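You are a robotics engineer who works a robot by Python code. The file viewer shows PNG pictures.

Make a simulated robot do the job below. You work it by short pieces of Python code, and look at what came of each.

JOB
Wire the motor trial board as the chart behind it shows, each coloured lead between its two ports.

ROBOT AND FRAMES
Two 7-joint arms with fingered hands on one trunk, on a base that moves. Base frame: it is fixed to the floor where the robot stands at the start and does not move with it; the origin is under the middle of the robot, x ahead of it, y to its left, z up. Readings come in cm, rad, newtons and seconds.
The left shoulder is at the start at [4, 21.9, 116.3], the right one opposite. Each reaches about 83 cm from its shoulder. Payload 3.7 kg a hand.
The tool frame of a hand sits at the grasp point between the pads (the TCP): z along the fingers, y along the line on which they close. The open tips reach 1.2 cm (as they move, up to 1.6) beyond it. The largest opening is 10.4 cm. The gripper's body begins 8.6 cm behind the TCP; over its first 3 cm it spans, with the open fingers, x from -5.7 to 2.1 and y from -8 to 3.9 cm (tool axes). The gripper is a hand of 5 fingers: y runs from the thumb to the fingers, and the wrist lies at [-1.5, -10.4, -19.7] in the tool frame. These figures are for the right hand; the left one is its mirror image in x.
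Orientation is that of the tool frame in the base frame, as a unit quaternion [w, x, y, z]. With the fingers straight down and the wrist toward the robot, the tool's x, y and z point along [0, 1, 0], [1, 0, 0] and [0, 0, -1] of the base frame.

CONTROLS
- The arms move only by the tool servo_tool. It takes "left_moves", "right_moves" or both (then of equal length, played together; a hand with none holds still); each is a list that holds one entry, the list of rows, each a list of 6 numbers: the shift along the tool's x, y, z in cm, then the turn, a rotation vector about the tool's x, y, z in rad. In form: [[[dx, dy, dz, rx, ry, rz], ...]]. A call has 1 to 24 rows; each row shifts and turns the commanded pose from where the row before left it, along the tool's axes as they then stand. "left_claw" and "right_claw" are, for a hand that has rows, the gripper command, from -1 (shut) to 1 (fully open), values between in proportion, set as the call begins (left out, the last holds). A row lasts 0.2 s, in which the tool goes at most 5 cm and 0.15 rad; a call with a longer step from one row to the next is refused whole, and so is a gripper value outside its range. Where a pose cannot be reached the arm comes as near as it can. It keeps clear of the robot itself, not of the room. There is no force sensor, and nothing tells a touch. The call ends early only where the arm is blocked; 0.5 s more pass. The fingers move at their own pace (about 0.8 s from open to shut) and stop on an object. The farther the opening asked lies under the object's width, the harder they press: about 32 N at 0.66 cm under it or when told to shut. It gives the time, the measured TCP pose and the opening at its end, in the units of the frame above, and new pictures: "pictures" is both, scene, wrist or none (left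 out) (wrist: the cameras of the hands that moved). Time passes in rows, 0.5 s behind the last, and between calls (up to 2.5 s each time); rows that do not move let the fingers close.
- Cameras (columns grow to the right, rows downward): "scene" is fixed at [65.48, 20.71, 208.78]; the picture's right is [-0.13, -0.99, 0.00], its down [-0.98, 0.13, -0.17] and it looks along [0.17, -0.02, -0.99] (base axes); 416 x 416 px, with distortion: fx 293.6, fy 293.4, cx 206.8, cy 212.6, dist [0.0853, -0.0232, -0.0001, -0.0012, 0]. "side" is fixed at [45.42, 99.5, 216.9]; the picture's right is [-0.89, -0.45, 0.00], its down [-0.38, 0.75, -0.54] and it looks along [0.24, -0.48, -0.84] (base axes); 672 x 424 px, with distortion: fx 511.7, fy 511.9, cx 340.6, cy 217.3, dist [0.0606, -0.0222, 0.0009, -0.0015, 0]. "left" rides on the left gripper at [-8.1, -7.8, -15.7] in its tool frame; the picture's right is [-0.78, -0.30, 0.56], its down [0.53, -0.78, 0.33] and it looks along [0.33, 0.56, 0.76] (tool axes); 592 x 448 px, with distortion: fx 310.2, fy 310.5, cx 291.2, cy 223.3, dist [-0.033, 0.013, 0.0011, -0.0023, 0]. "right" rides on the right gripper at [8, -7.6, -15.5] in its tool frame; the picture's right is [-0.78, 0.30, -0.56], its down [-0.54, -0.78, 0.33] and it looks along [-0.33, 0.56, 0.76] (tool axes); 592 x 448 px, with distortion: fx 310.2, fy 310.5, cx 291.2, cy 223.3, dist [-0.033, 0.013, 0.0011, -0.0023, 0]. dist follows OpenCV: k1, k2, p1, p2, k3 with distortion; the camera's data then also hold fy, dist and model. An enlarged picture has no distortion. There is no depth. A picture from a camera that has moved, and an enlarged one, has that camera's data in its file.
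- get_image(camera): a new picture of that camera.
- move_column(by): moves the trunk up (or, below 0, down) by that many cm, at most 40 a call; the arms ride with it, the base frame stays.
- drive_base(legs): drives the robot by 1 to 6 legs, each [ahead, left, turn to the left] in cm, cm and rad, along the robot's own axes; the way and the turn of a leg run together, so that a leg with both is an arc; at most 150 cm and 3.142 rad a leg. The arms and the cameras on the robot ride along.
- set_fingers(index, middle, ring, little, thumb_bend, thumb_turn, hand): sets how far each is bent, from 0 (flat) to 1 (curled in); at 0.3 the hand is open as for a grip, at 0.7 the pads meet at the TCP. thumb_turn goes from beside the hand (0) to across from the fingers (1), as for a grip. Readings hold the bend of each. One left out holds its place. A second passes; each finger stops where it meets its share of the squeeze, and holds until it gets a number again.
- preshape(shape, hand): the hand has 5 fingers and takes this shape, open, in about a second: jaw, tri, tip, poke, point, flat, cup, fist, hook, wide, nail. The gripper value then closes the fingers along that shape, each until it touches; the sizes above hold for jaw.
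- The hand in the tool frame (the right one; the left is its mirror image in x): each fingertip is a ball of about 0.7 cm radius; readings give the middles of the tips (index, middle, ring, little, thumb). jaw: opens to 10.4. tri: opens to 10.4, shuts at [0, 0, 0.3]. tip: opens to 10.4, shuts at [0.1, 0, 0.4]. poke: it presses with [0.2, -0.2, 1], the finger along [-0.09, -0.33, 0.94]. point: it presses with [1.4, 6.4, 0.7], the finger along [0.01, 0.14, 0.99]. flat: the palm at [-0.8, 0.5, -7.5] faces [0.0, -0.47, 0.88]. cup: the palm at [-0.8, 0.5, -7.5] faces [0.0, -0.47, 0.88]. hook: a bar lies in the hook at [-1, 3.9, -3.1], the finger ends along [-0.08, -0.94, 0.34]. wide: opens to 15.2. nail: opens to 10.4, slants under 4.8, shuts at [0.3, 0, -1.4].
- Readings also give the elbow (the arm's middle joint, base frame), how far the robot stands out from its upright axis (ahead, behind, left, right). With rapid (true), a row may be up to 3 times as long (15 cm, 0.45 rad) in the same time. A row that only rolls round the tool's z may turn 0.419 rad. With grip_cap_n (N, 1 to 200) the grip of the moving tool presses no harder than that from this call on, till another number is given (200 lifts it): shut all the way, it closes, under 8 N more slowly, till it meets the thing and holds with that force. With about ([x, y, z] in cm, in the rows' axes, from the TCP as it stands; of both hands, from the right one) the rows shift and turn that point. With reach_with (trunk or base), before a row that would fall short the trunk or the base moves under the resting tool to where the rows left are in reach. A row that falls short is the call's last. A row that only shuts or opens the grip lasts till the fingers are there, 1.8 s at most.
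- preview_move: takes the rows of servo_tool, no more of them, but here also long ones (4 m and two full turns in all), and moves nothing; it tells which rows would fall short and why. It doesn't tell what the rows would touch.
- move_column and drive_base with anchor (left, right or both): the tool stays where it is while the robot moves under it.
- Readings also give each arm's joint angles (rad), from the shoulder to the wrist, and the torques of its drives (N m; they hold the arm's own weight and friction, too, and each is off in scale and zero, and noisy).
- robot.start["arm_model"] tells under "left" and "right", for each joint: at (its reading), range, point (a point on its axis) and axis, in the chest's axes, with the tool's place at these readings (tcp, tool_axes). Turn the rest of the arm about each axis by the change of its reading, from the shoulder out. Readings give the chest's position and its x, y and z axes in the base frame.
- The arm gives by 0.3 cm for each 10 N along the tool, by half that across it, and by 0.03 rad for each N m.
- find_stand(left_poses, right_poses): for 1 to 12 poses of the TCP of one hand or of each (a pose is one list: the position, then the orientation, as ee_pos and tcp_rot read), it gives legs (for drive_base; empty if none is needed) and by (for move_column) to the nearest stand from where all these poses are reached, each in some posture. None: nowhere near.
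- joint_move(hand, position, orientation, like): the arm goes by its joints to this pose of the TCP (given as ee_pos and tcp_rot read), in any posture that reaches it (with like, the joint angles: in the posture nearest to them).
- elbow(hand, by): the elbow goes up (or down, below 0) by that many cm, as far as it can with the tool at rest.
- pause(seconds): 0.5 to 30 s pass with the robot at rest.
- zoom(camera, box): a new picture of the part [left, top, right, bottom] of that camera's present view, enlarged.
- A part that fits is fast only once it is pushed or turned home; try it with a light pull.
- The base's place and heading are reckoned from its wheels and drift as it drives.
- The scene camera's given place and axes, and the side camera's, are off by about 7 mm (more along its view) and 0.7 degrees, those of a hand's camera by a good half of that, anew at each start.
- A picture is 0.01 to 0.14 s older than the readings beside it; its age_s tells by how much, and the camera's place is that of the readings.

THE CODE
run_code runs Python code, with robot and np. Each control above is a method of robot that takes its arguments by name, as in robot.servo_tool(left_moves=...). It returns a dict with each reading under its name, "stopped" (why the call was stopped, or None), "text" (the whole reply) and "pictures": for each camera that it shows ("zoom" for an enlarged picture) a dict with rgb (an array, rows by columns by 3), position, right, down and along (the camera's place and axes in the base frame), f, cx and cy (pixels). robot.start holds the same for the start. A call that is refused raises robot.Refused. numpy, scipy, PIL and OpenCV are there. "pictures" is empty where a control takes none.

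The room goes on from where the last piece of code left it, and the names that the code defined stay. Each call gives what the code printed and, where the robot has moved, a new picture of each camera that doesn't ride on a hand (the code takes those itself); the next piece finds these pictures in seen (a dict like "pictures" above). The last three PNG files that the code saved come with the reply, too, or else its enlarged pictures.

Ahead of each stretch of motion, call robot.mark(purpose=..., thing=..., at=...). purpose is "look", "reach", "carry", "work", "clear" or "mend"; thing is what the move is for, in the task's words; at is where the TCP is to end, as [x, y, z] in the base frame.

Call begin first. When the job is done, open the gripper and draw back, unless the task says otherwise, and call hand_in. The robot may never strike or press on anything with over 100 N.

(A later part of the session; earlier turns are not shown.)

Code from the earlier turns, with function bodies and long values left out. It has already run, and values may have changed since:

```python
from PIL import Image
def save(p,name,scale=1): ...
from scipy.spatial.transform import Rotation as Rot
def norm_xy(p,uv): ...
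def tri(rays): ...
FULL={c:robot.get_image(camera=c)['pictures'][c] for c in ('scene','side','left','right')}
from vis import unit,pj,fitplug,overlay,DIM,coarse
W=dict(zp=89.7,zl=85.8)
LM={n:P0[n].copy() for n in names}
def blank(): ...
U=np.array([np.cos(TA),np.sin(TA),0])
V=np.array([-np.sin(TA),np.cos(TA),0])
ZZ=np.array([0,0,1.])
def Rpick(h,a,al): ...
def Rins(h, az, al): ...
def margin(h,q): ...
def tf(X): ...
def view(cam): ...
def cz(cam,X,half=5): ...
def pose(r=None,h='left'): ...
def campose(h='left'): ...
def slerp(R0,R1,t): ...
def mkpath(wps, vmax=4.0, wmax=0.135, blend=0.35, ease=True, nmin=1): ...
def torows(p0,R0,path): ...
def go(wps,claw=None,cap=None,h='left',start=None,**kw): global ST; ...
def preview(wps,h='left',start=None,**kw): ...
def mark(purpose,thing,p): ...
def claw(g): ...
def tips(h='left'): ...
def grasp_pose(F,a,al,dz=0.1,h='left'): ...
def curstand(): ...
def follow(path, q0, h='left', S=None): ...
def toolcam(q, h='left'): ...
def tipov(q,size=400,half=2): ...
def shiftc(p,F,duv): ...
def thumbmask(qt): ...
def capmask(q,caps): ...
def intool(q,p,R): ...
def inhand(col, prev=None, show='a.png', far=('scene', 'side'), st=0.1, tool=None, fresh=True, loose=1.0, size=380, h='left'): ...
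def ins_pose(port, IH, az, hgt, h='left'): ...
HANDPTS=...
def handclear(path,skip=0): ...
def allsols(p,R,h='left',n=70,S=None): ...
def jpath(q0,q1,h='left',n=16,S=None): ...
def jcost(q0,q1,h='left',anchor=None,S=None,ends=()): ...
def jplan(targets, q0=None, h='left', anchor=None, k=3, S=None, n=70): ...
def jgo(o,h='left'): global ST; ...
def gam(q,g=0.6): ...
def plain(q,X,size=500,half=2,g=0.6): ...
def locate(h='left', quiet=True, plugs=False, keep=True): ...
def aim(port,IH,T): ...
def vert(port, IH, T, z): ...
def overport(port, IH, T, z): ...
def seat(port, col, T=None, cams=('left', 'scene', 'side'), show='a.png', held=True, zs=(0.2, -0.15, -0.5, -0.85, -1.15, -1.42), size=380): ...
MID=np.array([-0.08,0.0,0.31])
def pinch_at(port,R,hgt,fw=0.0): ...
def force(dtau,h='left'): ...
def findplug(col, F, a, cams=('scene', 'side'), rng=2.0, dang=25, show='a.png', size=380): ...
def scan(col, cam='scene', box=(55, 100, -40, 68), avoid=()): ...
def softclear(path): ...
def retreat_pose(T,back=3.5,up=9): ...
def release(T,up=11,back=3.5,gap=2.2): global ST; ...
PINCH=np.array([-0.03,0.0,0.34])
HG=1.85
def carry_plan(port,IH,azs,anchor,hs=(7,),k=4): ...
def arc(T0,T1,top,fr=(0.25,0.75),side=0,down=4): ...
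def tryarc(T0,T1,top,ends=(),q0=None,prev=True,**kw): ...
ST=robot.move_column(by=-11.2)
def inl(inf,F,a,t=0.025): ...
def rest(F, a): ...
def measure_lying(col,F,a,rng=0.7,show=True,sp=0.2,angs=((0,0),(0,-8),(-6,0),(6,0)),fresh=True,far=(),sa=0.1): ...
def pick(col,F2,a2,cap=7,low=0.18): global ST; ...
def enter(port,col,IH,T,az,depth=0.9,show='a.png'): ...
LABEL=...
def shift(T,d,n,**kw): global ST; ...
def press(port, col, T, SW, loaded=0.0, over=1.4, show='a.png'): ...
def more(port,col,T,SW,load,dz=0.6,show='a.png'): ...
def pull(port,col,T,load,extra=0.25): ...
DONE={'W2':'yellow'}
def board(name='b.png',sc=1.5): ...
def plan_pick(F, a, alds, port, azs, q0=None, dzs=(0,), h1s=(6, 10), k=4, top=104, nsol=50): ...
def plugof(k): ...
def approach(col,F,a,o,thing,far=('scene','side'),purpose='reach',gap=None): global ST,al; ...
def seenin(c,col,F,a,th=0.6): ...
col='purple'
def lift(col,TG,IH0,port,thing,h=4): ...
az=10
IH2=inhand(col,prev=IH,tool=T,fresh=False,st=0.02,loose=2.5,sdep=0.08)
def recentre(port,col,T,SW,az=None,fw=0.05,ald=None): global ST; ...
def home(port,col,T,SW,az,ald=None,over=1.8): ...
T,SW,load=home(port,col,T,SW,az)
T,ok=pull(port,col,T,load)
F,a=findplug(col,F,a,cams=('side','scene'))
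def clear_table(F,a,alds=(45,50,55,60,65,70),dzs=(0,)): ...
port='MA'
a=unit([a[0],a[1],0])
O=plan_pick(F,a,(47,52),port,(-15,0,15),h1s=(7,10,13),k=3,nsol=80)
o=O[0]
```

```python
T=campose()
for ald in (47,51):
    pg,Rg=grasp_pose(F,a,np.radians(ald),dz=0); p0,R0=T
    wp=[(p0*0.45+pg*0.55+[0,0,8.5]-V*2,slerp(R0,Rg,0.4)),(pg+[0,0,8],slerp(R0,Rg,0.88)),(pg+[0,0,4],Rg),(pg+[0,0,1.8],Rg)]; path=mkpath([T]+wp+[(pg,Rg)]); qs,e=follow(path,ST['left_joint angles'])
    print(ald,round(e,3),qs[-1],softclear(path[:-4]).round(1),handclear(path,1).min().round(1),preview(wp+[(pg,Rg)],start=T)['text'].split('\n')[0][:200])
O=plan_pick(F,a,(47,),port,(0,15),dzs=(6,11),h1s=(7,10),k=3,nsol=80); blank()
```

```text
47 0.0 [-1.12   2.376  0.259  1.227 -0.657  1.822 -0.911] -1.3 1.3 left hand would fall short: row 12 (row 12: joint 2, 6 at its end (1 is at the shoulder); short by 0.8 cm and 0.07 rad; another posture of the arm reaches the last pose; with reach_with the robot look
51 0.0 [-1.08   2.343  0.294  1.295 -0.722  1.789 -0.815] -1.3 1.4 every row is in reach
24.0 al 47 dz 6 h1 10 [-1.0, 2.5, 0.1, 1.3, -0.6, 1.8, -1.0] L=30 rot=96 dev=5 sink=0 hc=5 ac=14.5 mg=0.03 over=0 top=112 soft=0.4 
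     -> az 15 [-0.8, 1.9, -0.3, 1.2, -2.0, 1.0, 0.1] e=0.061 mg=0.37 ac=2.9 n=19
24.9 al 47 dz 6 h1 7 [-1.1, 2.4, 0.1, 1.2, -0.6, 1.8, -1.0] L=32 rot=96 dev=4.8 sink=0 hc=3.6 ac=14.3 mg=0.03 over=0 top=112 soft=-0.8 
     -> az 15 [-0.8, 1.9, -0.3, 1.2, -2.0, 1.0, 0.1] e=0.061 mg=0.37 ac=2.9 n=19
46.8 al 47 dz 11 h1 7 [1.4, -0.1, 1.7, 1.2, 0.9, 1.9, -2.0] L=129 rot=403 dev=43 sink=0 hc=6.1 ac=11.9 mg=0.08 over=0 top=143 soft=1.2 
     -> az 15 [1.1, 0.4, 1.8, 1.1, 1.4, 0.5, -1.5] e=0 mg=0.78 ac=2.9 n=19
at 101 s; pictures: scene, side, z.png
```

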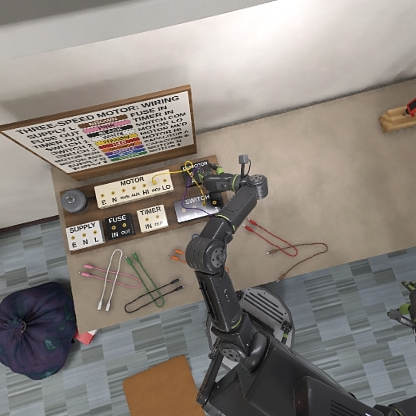

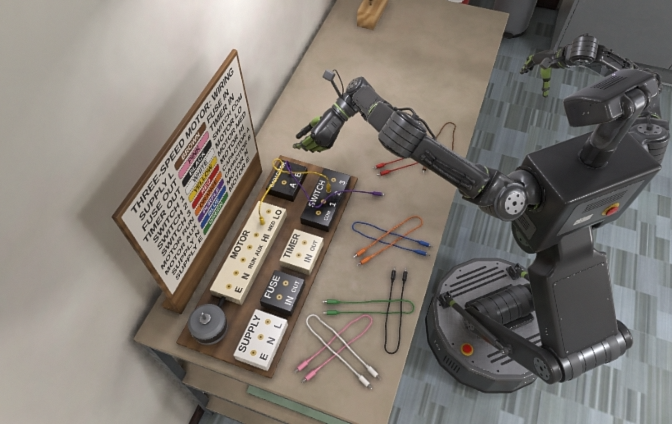

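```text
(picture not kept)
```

```python
al=np.radians(51); pg,Rg=grasp_pose(F,a,al,dz=0)
wp=[(p0*0.45+pg*0.55+[0,0,8.5]-V*4,slerp(R0,Rg,0.4)),(pg+[0,0,8],slerp(R0,Rg,0.88)),(pg+[0,0,4],Rg),(pg+[0,0,1.8],Rg)]
r=preview(wp+[(pg,Rg)],start=T); assert r['text'].startswith('every'),r['text']
mark('reach','purple lead, second plug',pg); go(wp,start=T)
F2,a2,inf=measure_lying(col,F,a,far=[c for c in('scene','side') if seenin(c,col,F,a)],sa=0.2,angs=((0,0),(0,-6),(0,-12),(4,-8),(-4,-8)))
```

```text
go 14 rows; off [-3.63 -0.98 13.19] [-0.1  0.1 -0.1] gap 2.07 q [-0.6, 2.46, 0.07, 1.5, -0.55, 1.96, -0.78]
lying purple 0.59 moved [0.03 0.33 0.35] turn 13.3 tilt -18.8 rest -0.12 score 182 [104, 92] [0.015, 0.009] in tool [-12.01   0.42   9.2 ]
at 105 s; pictures: scene, side, a.png
```

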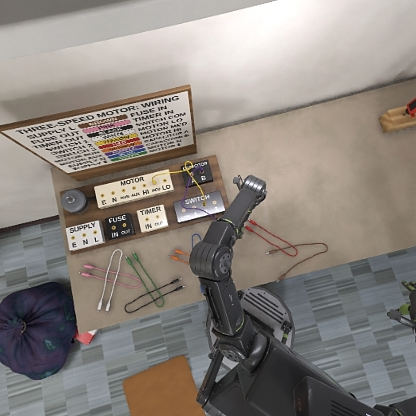

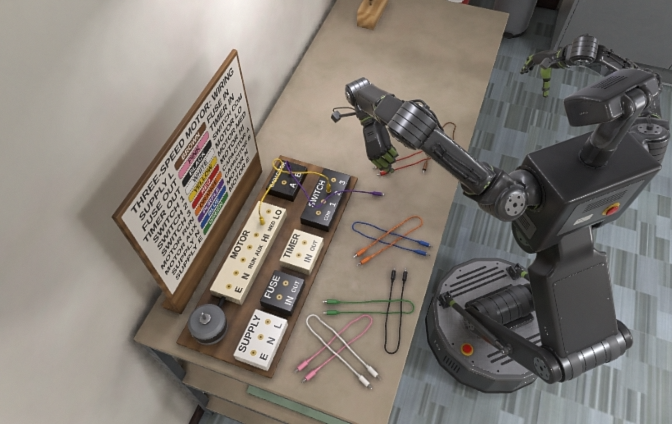

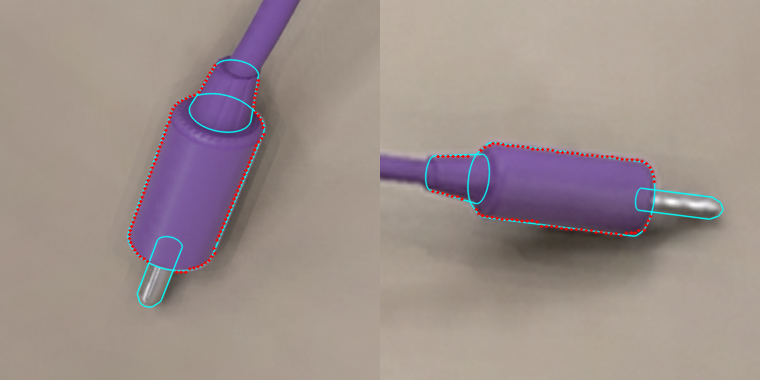

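```python
s=open('obs.py').read().replace("q['full']=p; FULL[cam]=q","q['full']=p; q['ST']=ST; FULL[cam]=q").replace("    g=FULL[h]['raw']; Rc=camR(g)","    if FULL[h].get('ST') is not ST: view(h)\n    g=FULL[h]['raw']; Rc=camR(g)"); open('obs.py','w').write(s); exec(s)
F,a=F2,a2; al=np.radians(62)
def grasp_pose(F,a,al,dz=0.1,h='left'):
    R=Rpick(h,a,al); return F-HG*unit(a)+[0,0,dz]-R@PINCH,R
pg,Rg=grasp_pose(F,a,al,dz=0); T=campose(); print(T[0],pose()[0],handclear([(pg,Rg)],1))
wp=[(pg+[0,0,7],Rg),(pg+[0,0,1.8],Rg)]; r=preview(wp+[(pg,Rg)],start=T); assert r['text'].startswith('every'),r['text']
go(wp,start=T,vmax=3.5)
F2,a2,inf=measure_lying(col,F,a,far=[c for c in('scene','side') if seenin(c,col,F,a)],angs=((0,0),(0,4)))
```

```text
[ 73.845  10.082 101.714] [ 73.666  10.238 101.78 ] [2.438]
go 5 rows; off [-0.24 -0.   -0.12] [ 0.  -0.2  0. ] gap 2.07 q [-0.83, 2.35, 0.08, 1.47, -0.61, 1.64, -0.55]
lying purple 0.86 moved [ 0.02 -0.11  0.07] turn 0.6 tilt -18.4 rest -0.03 score 85 [91] [0.006] in tool [-0.74 -0.07  1.6 ]
at 106 s; pictures: scene, side, a.png
```

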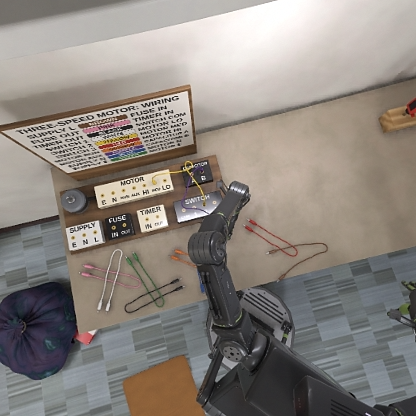

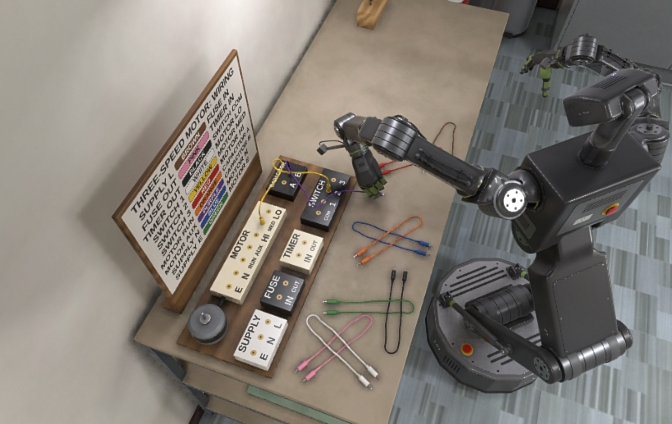

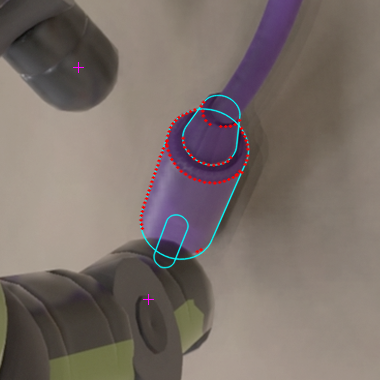

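```python
def carry(port,col,IH,azs,top=104,**kw):
    T=campose(); best=None
    for az in azs:
        wp,ok=tryarc(T,ins_pose(port,IH,az,1.1),top,ends=[ins_pose(port,IH,az,-2.9)],**kw)
        if ok: best=(az,wp); break
    assert best,'no way by rows'
    az,wp=best; go(wp,start=T); return az
def hover(port,col,IH,show='b.png'):
    T=locate(); IH2=inhand(col,prev=IH,tool=T,fresh=False,st=0.02,loose=2.5,sdep=0.08,show=show); e=aim(port,IH2,T); return T,IH2
def holds(IH,n=40): return IH[2]['n'] and IH[2]['n'][0]>n and tips()[0][1]-tips()[1][1]>1.7
TG,IH0=pick(col,F2,a2); IH=lift(col,TG,IH0,port,'purple lead, second plug'); assert holds(IH)
az=carry(port,col,IH,(0,10),top=106,fr=(0.15,0.85))
T,IH2=hover(port,col,IH); save(FULL['left'],'c.png')
```

```text
go 3 rows; off [-0.11  0.29  0.44] [-0.1 -0.   0.1] gap 2.07 q [-0.87, 2.35, 0.09, 1.45, -0.61, 1.62, -0.55]
touch [ 0.8  0.4 -0.1] down off [0.07 0.21 0.33] gap 0.81 t 108.3
go 3 rows; off [-0.07  0.14  0.39] [-0.1 -0.   0.1] gap 0.8 q [-0.76, 2.35, 0.07, 1.46, -0.61, 1.7, -0.54]
inhand al 45.4 yaw -2.3 h 2.03 off -0.17 y -0.10 tip [ 2.27 -0.18  2.86] T [-0.02 -0.03  0.02] ['left', 'side'] [70, 33] [0.008, 0.009] [0.06 0.07 0.08 0.01 0.03]
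16 e 0.000 [-0.02  1.92 -0.79  1.42 -2.29  0.93 -0.11] mg 0.58 hc 9.1 soft 3.9 every row is in reach
go 16 rows; off [-0.26  0.16  0.23] [0.5 0.2 0.1] gap 0.8 q [0.07, 2.02, -0.83, 1.47, -2.21, 0.94, -0.19]
locate ['SE', 'SN', 'FI', 'ME', 'MH'] corr [ 0.05 -0.01  0.06] sd [0.02 0.02 0.03] res 0.2
inhand al 45.0 yaw -0.4 h 2.05 off -0.23 y -0.06 tip [ 2.24 -0.03  2.93] T [0. 0. 0.] ['left', 'scene', 'side'] [63, 66, 72] [0.012, 0.021, 0.013] [0.05 0.06 0.05 0.02 0.02]
aim MA tip-port u -0.18 v 0.21 z 1.29  lean u 0.1 v 2.4
at 113 s; pictures: scene, side, a.png, b.png, c.png
```

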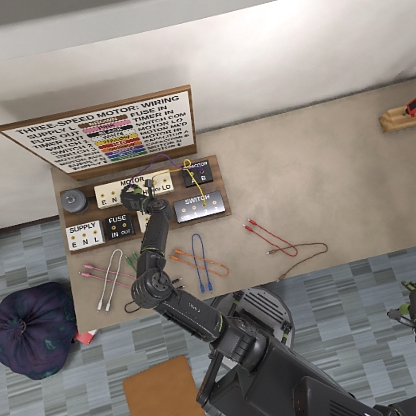

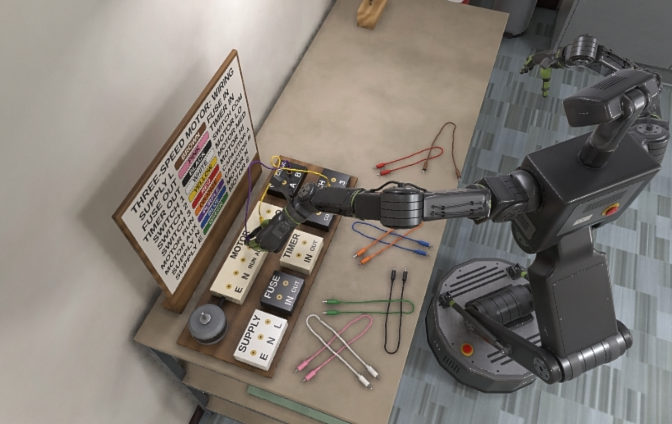

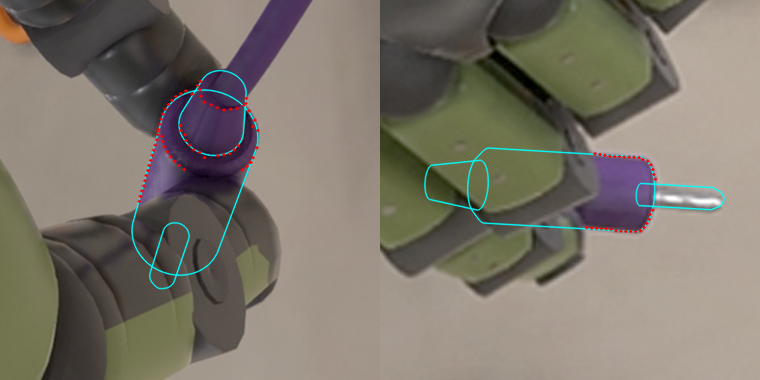

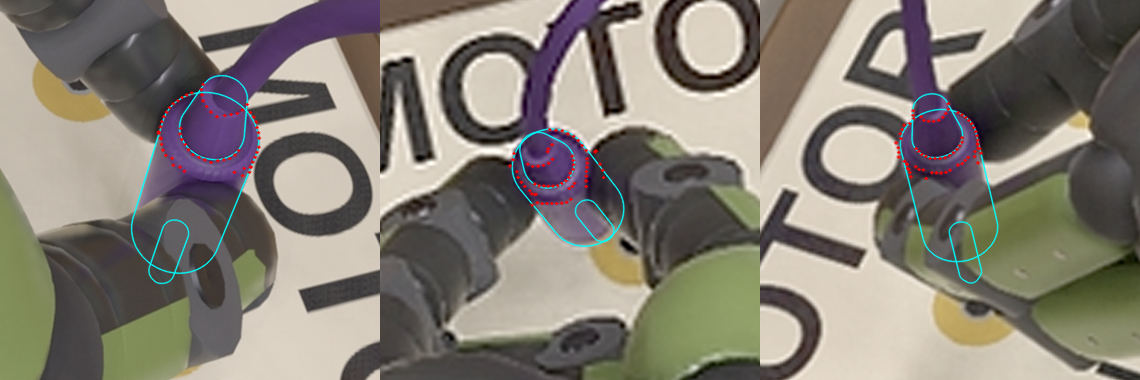

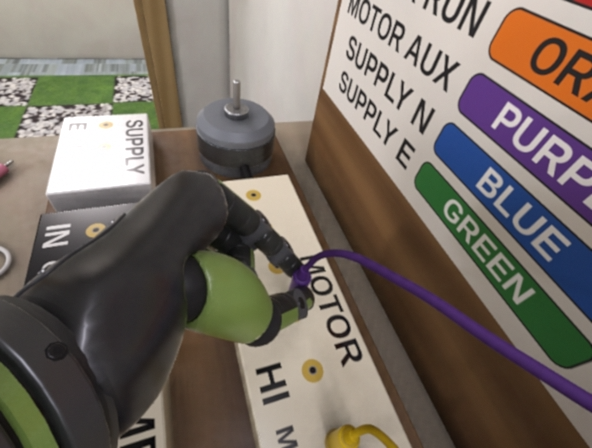

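```python
def finish(port,col,IH2,T,az,ald=None,up=13,over=1.8,back=3.5):
    T,SW=enter(port,col,IH2,T,az,depth=1.05); assert SW[0][2]-LM[port][2]<1.12,'not entered'
    T,SW,load=home(port,col,T,SW,az,ald,over); assert SW[0][2]-LM[port][2]<0.15,'not home'
    T,ok=pull(port,col,T,load); assert ok,'came loose'
    release(T,up=up,back=back); print('done',sorted(DONE))
finish(port,col,IH2,T,az); board()
```

```text
go 6 rows; off [0.08 0.04 0.13] [ 0.  -0.3  0.2] gap 0.0 q [0.06, 1.96, -0.83, 1.44, -2.22, 0.92, -0.16]
locate ['SE', 'SN', 'FI', 'ME', 'MN', 'MH'] corr [ 0.02 -0.13  0.04] sd [0.01 0.02 0.03] res 0.4
seat MA purple gap 1.52 tip u 0.00 v 0.00 lean u 0.0 v 0.0 score 0 [] [] sd 3.33
force [ 3.8  3.  -1.7] pinch rel plug: fw -0.08 side -0.14 up -0.79
Traceback (most recent call last):
  File "code81", line 7, in <module>
    finish(port,col,IH2,T,az); board()
    ~~~~~~^^^^^^^^^^^^^^^^^^^
  File "code81", line 3, in finish
    T,SW=enter(port,col,IH2,T,az,depth=1.05); assert SW[0][2]-LM[port][2]<1.12,'not entered'
                                                     ^^^^^^^^^^^^^^^^^^^^^^^^^
AssertionError: not entered
at 115 s; pictures: scene, side, a.png
```

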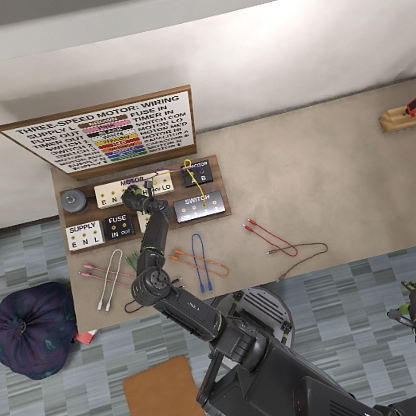

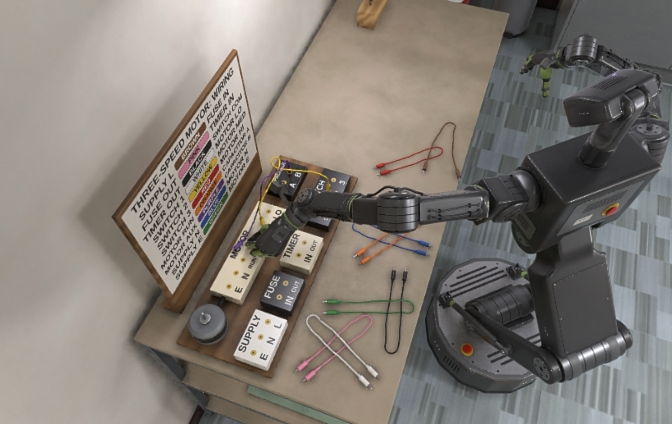

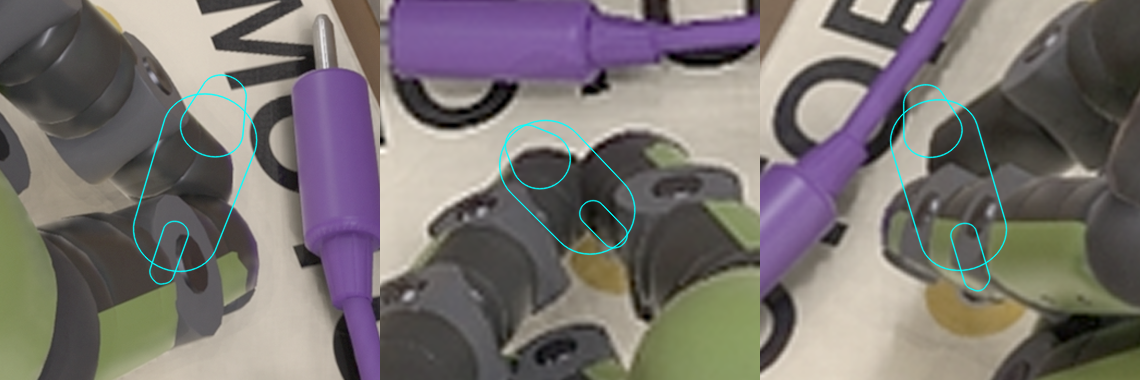

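```python
ZT=W['zl']
def on_level(z):
    global LEVEL; LEVEL=z
LEVEL=W['zp']+0.59
def rest(F,a): return min(F[2],F[2]-2.76*a[2])-(LEVEL or W['zl'])
def findplug(col,F,a,cams=('scene','side'),rng=2.0,dang=25,show='a.png',size=380,tilts=(0,-9,-17)):
    lv=LEVEL or W['zl']; pics=[]; est=[]
    for c in cams:
        q=cz(c,F-1.4*a,5); F1,a1,s=coarse(q,np.r_[F[:2],lv],a,col,rng=rng,dang=dang); est.append((s,F1,a1))
        if s>0.5: pics.append(q)
    s,F1,a1=max(est,key=lambda e:e[0]); best=None
    for tl in tilts if len(pics)>1 else (0,):
        b=unit(a1+[0,0,np.tan(np.radians(tl))])
        F2,a2,inf=fitplug(pics,F1,b,col,prior=lambda F,a:[rest(F,a)/0.1,a[2]/(0.3 if len(pics)>1 else 0.03)],wins=(.45,.3,.2,.12,.08),usepin=False); sc=inl(inf,F2,a2)
        if best is None or sc>best[0]: best=(sc,F2,a2,inf,[q['E'] for q in pics])
    sc,F2,a2,inf,Es=best
    for q,E in zip(pics,Es): q['E']=E
    print('plug',col,'u,v',tf(F2).round(1),'rest %.2f az %.0f tilt %.1f'%(rest(F2,a2),np.degrees(np.arctan2(a2@V,a2@U)),np.degrees(np.arcsin(a2[2]))),[round(float(e[0]),2) for e in est],inf['n'],inf['rms'])
    if show: Image.fromarray(np.hstack([overlay(q,F2,a2,size=size,half=5) for q in pics])).save(show)
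    return F2,a2
view('left'); F,a=findplug(col,108.5*U+38.5*V+ZZ*LEVEL,V,cams=('scene','side','left'))
def pix(cam,uv,z):
    q=FULL[cam]; n=norm_xy(q['full'] if 'full' in q else q,uv); d=q['R']@np.r_[n,1]; return q['position'],unit(d)
view('scene'); view('side')
for nm,u1,u2 in (('board corner low right',(583/3,430/3),(516/2,304/2)),('plinth low right',(590/3,459/3),(523/2,343/2)),('paper low left',(205/3,520/3),(345/2,591/2)),('top right',(569/3,256/3),(470/2,99/2))):
    X,e=tri([pix('scene',u1,0),pix('side',u2,0)]); print(nm,tf(X).round(1),X[2].round(1),np.round(e,1))
clear_table(F,a,alds=(45,55,62)); board()
```

```text
plug purple u,v [108.6  36.7] rest 0.11 az 73 tilt -2.5 [0.9, 0.88, 0.9] [75, 107, 107] [0.067, 0.035, 0.015]
board corner low right [115.    6.1] 96.5 [0.2 0.2]
plinth low right [115.3   5.6] 85.9 [0.1 0.1]
paper low left [115.3  56.5] 96.2 [0. 0.]
top right [115.7   5.5] 133.9 [0.1 0.1]
45 [2.] cam [94.4 20. ] 97.7 [np.float64(0.95)]
55 [2.3] cam [94.9 21.3] 100.8 [np.float64(1.02)]
62 [2.5] cam [95.2 22.5] 102.8 [np.float64(0.93)]
at 115 s; pictures: a.png, b.png
```

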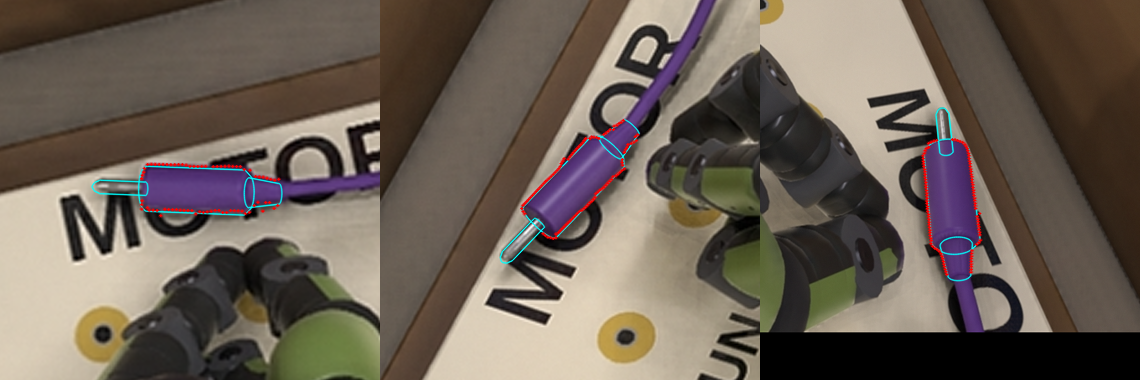

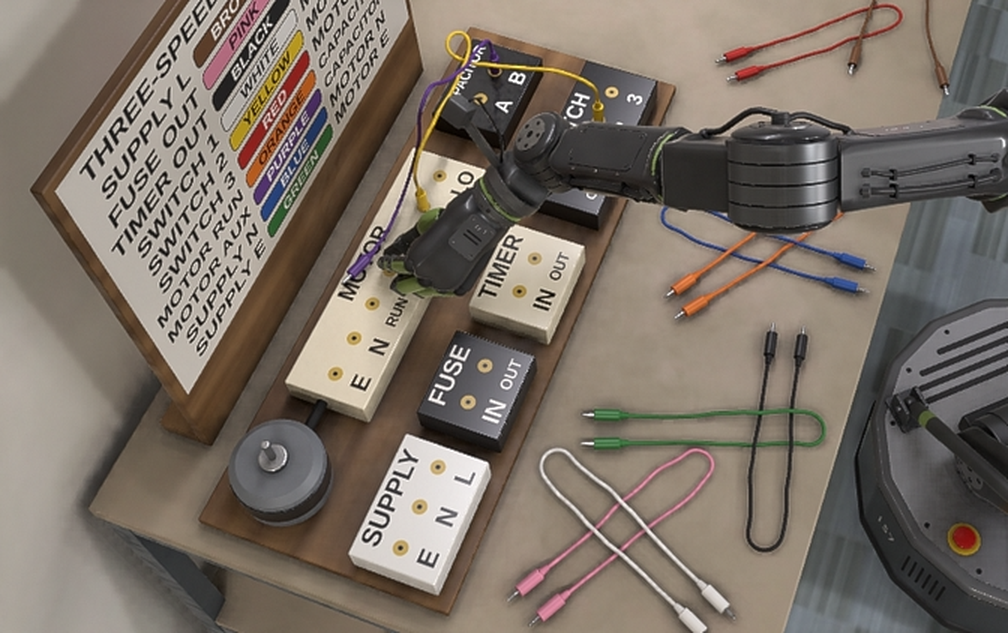

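```python
s=open('hand.py').read().replace("d=np.minimum(d,116-u)","d=np.minimum(d,115.2-u)")
a0_=s.index("def findplug"); a1_=s.index("def scan"); s=s[:a0_]+s[a1_:]; open('hand.py','w').write(s); exec(s)
F,a=findplug(col,F,a,cams=('scene','side'),rng=1,dang=10,show=None)
al=np.radians(48); pg,Rg=grasp_pose(F,a,al,dz=0); T=campose(); p0,R0=T
wp=[(p0+[0,0,3]-U,R0),(p0+[0,0,6]-U*1.5,slerp(R0,Rg,0.25)),(pg+[0,0,7]-U*1.0,slerp(R0,Rg,0.9)),(pg+[0,0,4],Rg),(pg+[0,0,1.8],Rg)]
path=mkpath([T]+wp); print(handclear(path,1).round(1)); r=preview(wp+[(pg,Rg)],start=T); assert r['text'].startswith('every'),r['text']
mark('mend','purple lead, second plug',pg); go(wp,start=T,claw=claw(2.1))
F2,a2,inf=measure_lying(col,F,a,far=[c for c in('scene','side') if seenin(c,col,F,a)]); save(FULL['left'],'b.png')
```

```text
plug purple u,v [108.7  36.7] rest 0.02 az 74 tilt -0.0 [0.91, 0.88] [75, 105] [0.018, 0.013]
[3.5 5.6 6.9 8.2 9.4 9.5 9.4 9.1 8.4 7.8 7.1 6.4 5.9 5.4 5.  4.7 4.2 3.6 3.5]
go 19 rows; off [-0.03  0.08  0.14] [-0.2  0.2  0.3] gap 2.04 q [-0.6, 2.19, -0.75, 1.13, -1.57, 0.18, -2.56]
lying purple 0.89 moved [-0.    0.02  0.09] turn -0.0 tilt -0.4 rest 0.10 score 141 [96, 86] [0.009, 0.014] in tool [-1.21  0.02  1.7 ]
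at 120 s; pictures: scene, side, a.png, b.png
```

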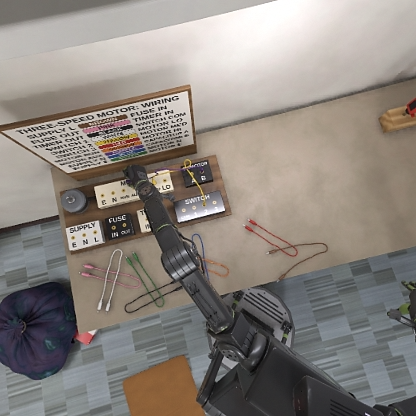

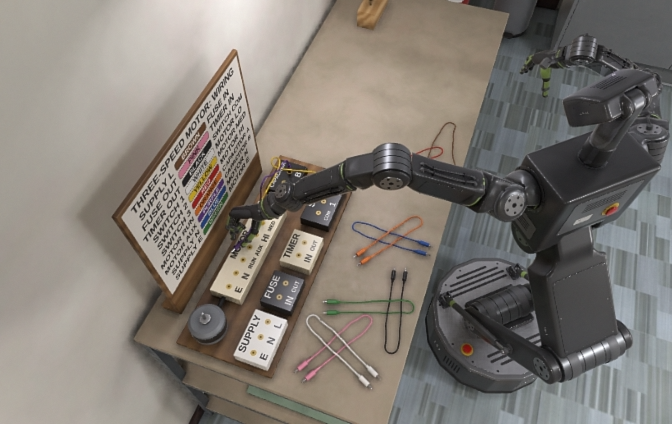

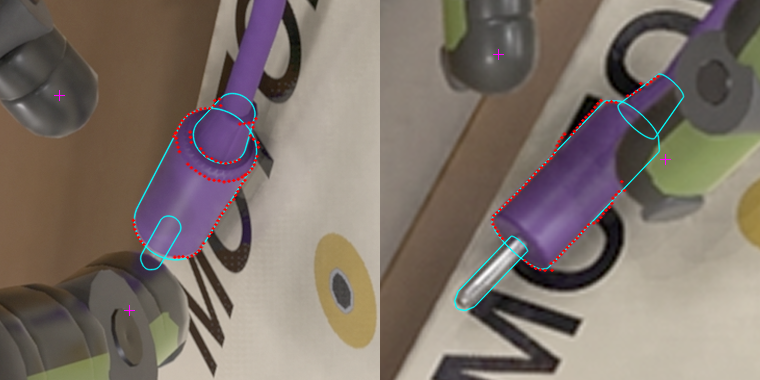

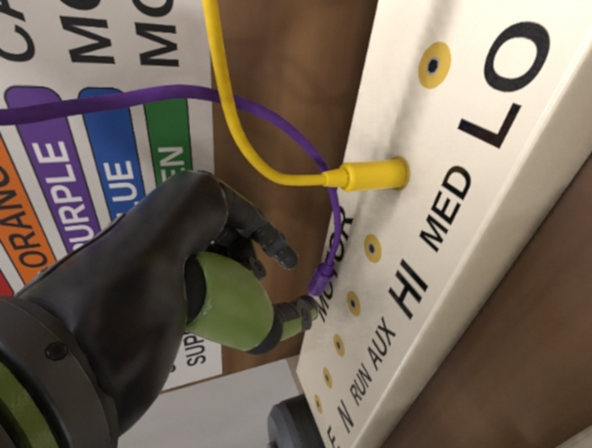

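```python
def upright(IH,T):
    a=T[1]@IH[1]; lean=np.arccos(np.clip(-a[2],-1,1)); return Rot.from_rotvec(unit(np.cross(a,-ZZ)+1e-9)*lean).as_matrix()@T[1]
def enter(port,col,IH,T,az,depth=1.0,show='a.png'):
    global IHL
    mark('work',col+' lead into '+LABEL[port],ins_pose(port,IH,az,-1.42)[0]); X=LM[port]
    for z in (0.35,0.25,0.2):
        e=T[0]+T[1]@(IH[0]+DIM['Lp']*IH[1])-X; a=T[1]@IH[1]; lean=np.degrees(np.hypot(a[0],a[1]))
        if np.hypot(*e[:2])<(0.13 if e[2]<0.6 else 0.07) and lean<3: break
        go([vert(port,IH,(None,upright(IH,T) if lean>1.5 else T[1]),z)],start=T,vmax=0.5,ease=False)
        T=locate(keep=False); IH=inhand(col,prev=IH,tool=T,fresh=False,st=0.02,loose=1.5,sdep=0.08,show='b.png'); aim(port,IH,T)
    IHL=IH; e=T[0]+T[1]@(IH[0]+DIM['Lp']*IH[1])-X; assert np.hypot(*e[:2])<0.17,'aim'
    tq=np.array(ST['left_joint torques']); pa,R=vert(port,IH,T,min(0.12,e[2]-0.05)); pb,R=vert(port,IH,T,-0.5); pa[:2]+=0.25*e[:2]; pb[:2]+=0.25*e[:2]
    go([(pa,R),(pb,R)],start=T,vmax=0.3,blend=0.1,ease=False)
    T=locate(keep=False); SW=seat(port,col,T,zs=(0.05,-0.35),show=show); gap=SW[0][2]-X[2]
    assert gap<1.3 and SW[2]['n'],'not entered'
    G=SW[0]-1.8*SW[1]; shift(T,np.r_[(X-G)[:2]*0.7,-(gap-0.6+0.15)],2); fo=force(np.array(ST['left_joint torques'])-tq)
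    T=locate(keep=False); SW=seat(port,col,T,zs=(-0.5,-0.9),show=show); e=T[0]+T[1]@MID-(SW[0]-1.8*SW[1]); f=unit([T[1][0,2],T[1][1,2],0])
    print('force',fo,'pinch rel plug: fw %.2f side %.2f up %.2f'%(e@f,e@np.cross(ZZ,f),e[2])); return T,SW
TG,IH0=pick(col,F2,a2); IH=lift(col,TG,IH0,port,'purple lead, second plug',h=3); assert holds(IH)
T=campose(); p0,R0=T; az=5; p1,R1=ins_pose(port,IH,az,0.9)
wp=[(p0+[0,0,3]-U,slerp(R0,R1,0.1)),(p1+[0,0,3],slerp(R0,R1,0.85)),(p1+[0,0,1.5],R1),(p1,R1)]
print(handclear(mkpath([T]+wp),1).round(1)); r=preview(wp+[ins_pose(port,IH,az,-2.9)],start=T); assert r['text'].startswith('every'),r['text']
go(wp,start=T); T,IH2=hover(port,col,IH)
```

```text
go 4 rows; off [0.03 0.05 0.07] [-0.2  0.  -0.2] gap 2.04 q [-0.61, 2.15, -0.72, 1.13, -1.8, 0.18, -2.36]
touch [1.5 0.1 0.8] down off [-0.05 -0.05 -0.15] gap 0.42 t 122.5
go 2 rows; off [-0.12  0.16 -0.08] [-0.2  0.  -0.2] gap 0.84 q [-0.53, 2.18, -0.77, 1.15, -1.56, 0.19, -2.61]
inhand al 51.0 yaw -0.6 h 1.87 off -0.14 y 0.02 tip [2.41 0.16 2.5 ] T [ 0.07 -0.01  0.02] ['left', 'scene', 'side'] [72, 23, 73] [0.014, 0.022, 0.011] [0.07 0.06 0.09 0.01 0.03]
[4.2 4.7 5.  5.2 5.5 5.9 6.3 6.7 7.1 7.2 7.3 7.3 7.4 7.6 7.6 6.7 5.5 4.4 2.8]
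go 19 rows; off [0.11 0.33 0.35] [ 0.1 -0.  -0. ] gap 0.73 q [0.32, 1.88, -0.9, 1.48, -2.38, 1.12, -0.12]
locate ['SE', 'SN', 'FI', 'FO', 'ME', 'MH'] corr [ 0.04 -0.13  0.06] sd [0.02 0.02 0.03] res 0.4
inhand al 47.9 yaw 4.0 h 1.83 off -0.22 y 0.08 tip [2.3  0.46 2.72] T [0.   0.01 0.  ] ['left', 'scene', 'side'] [73, 67, 73] [0.014, 0.019, 0.015] [0.04 0.06 0.05 0.02 0.02]
aim MA tip-port u 0.36 v 0.31 z 1.17  lean u 2.7 v 5.2
at 128 s; pictures: scene, side, a.png, b.png
```

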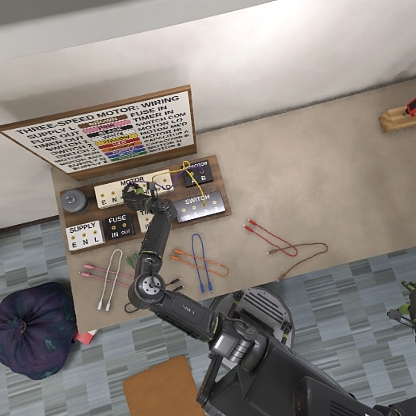

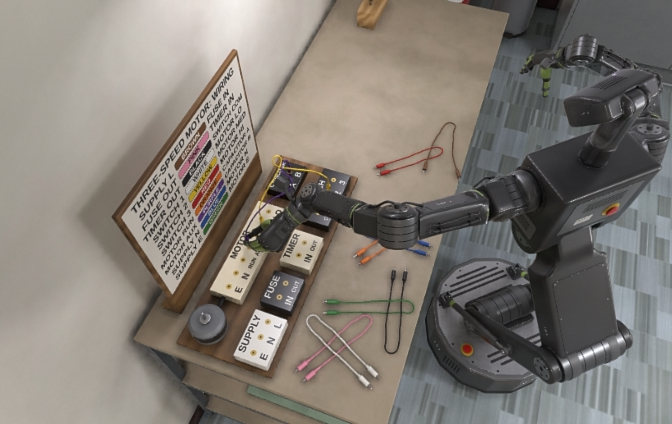

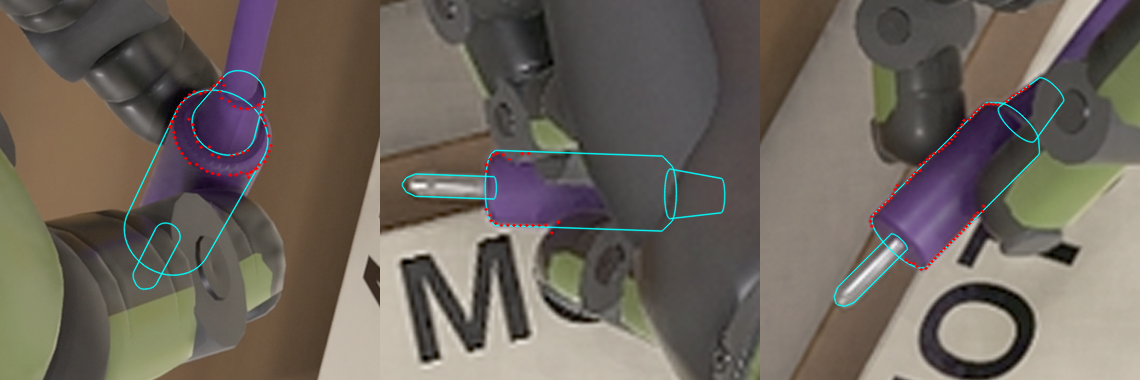

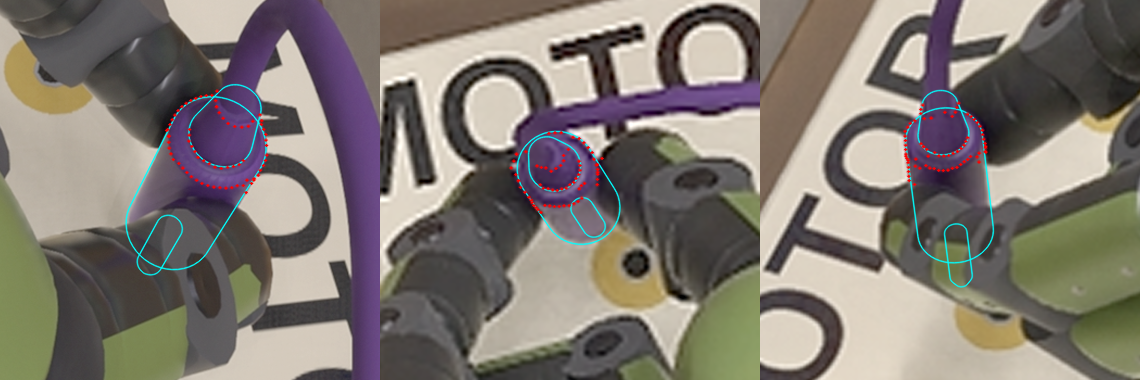

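```python
s=open('vis.py').read()
s=s.replace("def search(p,S,col,w,thr=2.5):","def search(p,S,col,w,thr=2.5,free=False):")
s=s.replace("    loc=(G>=","    if free:\n        deep=np.roll(colmask(pr,col)|hueok(pr,col),k,1); ok|=(~ispin&~isrim)[:,None]&deep&(np.abs(t)<=w)[None]\n    loc=(G>=")
s=s.replace("E,g=search(p,S,col,max(2,wc*ppc))","E,g=search(p,S,col,max(2,wc*ppc),free=wc<=0.15)")
s+='''
def hueok(rgb,col):
    # the colour under a pale sheen
    r,g,b=rgb[...,0],rgb[...,1],rgb[...,2]; m=rgb.mean(-1)+1
    return {'red':(r-g)/m>0.3,'orange':((r-b)/m>0.45)&((r-g)/m>0.2),'yellow':(g-b)/m>0.3,'green':(g-r)/m>0.08,'blue':(b-r)/m>0.05,'purple':((b-g)/m>0.03)&((r-g)/m>0.03),
      'pink':((r-g)/m>0.17)&((b-g)/m>-0.03),'brown':(r-b)/m>0.3,'white':(np.abs(r-b)/m<0.3)&(m>60),'black':(m<120)&(np.abs(r-b)/m<0.35)}[col]
'''
open('vis.py','w').write(s); _D=dict(DIM); exec(s); DIM.update(_D)
s=open('hand.py').read().replace("q['ign']=~capmask(q,[(F0-2.5*a0,F0-3.5*a0,0.85)])","q['ign']=~capmask(q,[(F0-2.5*a0,F0-3.5*a0,0.85)])&capmask(q,[(A,B,r-0.1) for A,B,r in(thc,inc)]+[(np.array([1,-0.5,-5.]),np.array([1,2.5,-2.5]),1.0),(ti+[0,1.1,-2],np.array([1,2.5,-2.5]),1.0)])"); open('hand.py','w').write(s); exec(s)
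IH3=inhand(col,prev=IH,tool=T,fresh=False,st=0.02,loose=2.5,sdep=0.08,size=500); aim(port,IH3,T)
```

```text
inhand al 47.1 yaw 3.8 h 1.83 off -0.23 y 0.07 tip [2.26 0.45 2.77] T [0.   0.01 0.  ] ['left', 'scene', 'side'] [89, 86, 81] [0.011, 0.018, 0.014] [0.03 0.04 0.03 0.01 0.01]
aim MA tip-port u 0.42 v 0.30 z 1.17  lean u 3.6 v 5.0
at 128 s; pictures: a.png
```

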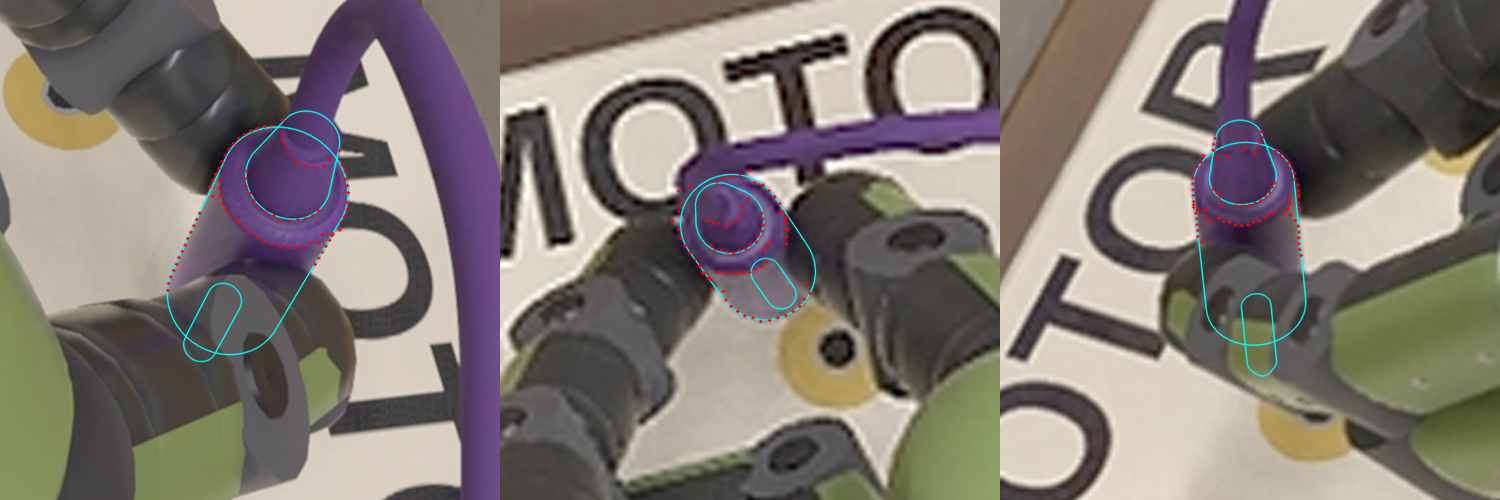

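```python
LEVEL=None
finish(port,col,IH3,T,az); board('c.png')
```

```text
go 2 rows; off [ 0.08  0.27 -0.04] [-0.   0.2  0.2] gap 0.69 q [0.34, 1.89, -0.89, 1.43, -2.24, 1.06, -0.23]
locate ['SE', 'SN', 'FI', 'FO', 'ME', 'MN', 'MH'] corr [ 0.01 -0.07  0.09] sd [0.01 0.02 0.03] res 0.7
inhand al 46.5 yaw 3.5 h 1.86 off -0.24 y 0.05 tip [2.22 0.41 2.78] T [0. 0. 0.] ['left', 'scene', 'side'] [91, 77, 84] [0.012, 0.021, 0.017] [0.03 0.03 0.03 0.01 0.01]
aim MA tip-port u 0.16 v 0.02 z 0.35  lean u 0.4 v -0.2
go 1 rows; off [-0.19  0.1  -0.06] [-0.1 -0.2  0. ] gap 0.65 q [0.34, 1.89, -0.9, 1.44, -2.25, 1.06, -0.22]
locate ['SE', 'SN', 'FI', 'FO', 'ME', 'MN', 'MH'] corr [ 0.   -0.    0.03] sd [0.01 0.02 0.03] res 0.5
inhand al 46.1 yaw 2.9 h 1.85 off -0.28 y 0.04 tip [2.18 0.37 2.82] T [0.01 0.   0.  ] ['left', 'scene', 'side'] [89, 79, 86] [0.013, 0.026, 0.018] [0.03 0.03 0.03 0.01 0.01]
aim MA tip-port u -0.01 v -0.08 z 0.25  lean u 0.9 v -0.7
go 3 rows; off [-0.01  0.07  0.08] [-0.  -0.1  0.2] gap 0.65 q [0.34, 1.88, -0.91, 1.44, -2.26, 1.06, -0.2]
locate ['SE', 'SN', 'FI', 'FO', 'ME', 'MN', 'MH'] corr [ 0.05 -0.09  0.11] sd [0.01 0.02 0.03] res 0.3
seat MA purple gap 1.04 tip u -0.00 v 0.06 lean u 0.4 v 0.8 score 173 [88, 71, 80] [0.01, 0.023, 0.018] sd 0.03
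locate ['SE', 'SN', 'FI', 'FO', 'ME', 'MN', 'MH'] corr [ 0.03 -0.07  0.15] sd [0.01 0.02 0.03] res 0.4
seat MA purple gap 0.62 tip u -0.01 v 0.05 lean u 0.7 v -0.1 score 171 [89, 71, 78] [0.01, 0.018, 0.018] sd 0.03
force [-0.5 -1.1  4.5] pinch rel plug: fw -0.29 side -0.25 up -0.01
locate ['SE', 'SN', 'FI', 'FO', 'ME', 'MN', 'MH'] corr [0.04 0.01 0.05] sd [0.01 0.02 0.03] res 0.3
seat MA purple gap 0.58 tip u -0.01 v 0.03 lean u -1.1 v 1.2 score 219 [110, 86, 108] [0.01, 0.02, 0.014] sd 0.02
open pinch rel plug: fw 0.03 side -0.10 up 0.27
locate ['SE', 'SN', 'FI', 'FO', 'ME', 'MN', 'MH'] corr [ 0.07 -0.04  0.11] sd [0.01 0.02 0.03] res 0.3
seat MA purple gap -0.02 tip u -0.00 v 0.01 lean u 1.2 v -1.4 score 133 [73, 66, 71] [0.011, 0.022, 0.023] sd 0.03
force [-0.5 -2.9 17.4] load 1.10 pinch rel plug: fw 0.15 side -0.20 up 0.01
locate ['SE', 'SN', 'FI', 'FO', 'ME', 'MN', 'MH'] corr [-0.07 -0.07  0.09] sd [0.01 0.02 0.03] res 0.2
seat MA purple gap -0.04 tip u 0.00 v 0.02 lean u 1.2 v -0.8 score 126 [67, 64, 69] [0.009, 0.028, 0.018] sd 0.03
done ['CB', 'MA', 'MM', 'W2']
at 138 s; pictures: scene, side, b.png, a.png, c.png
```

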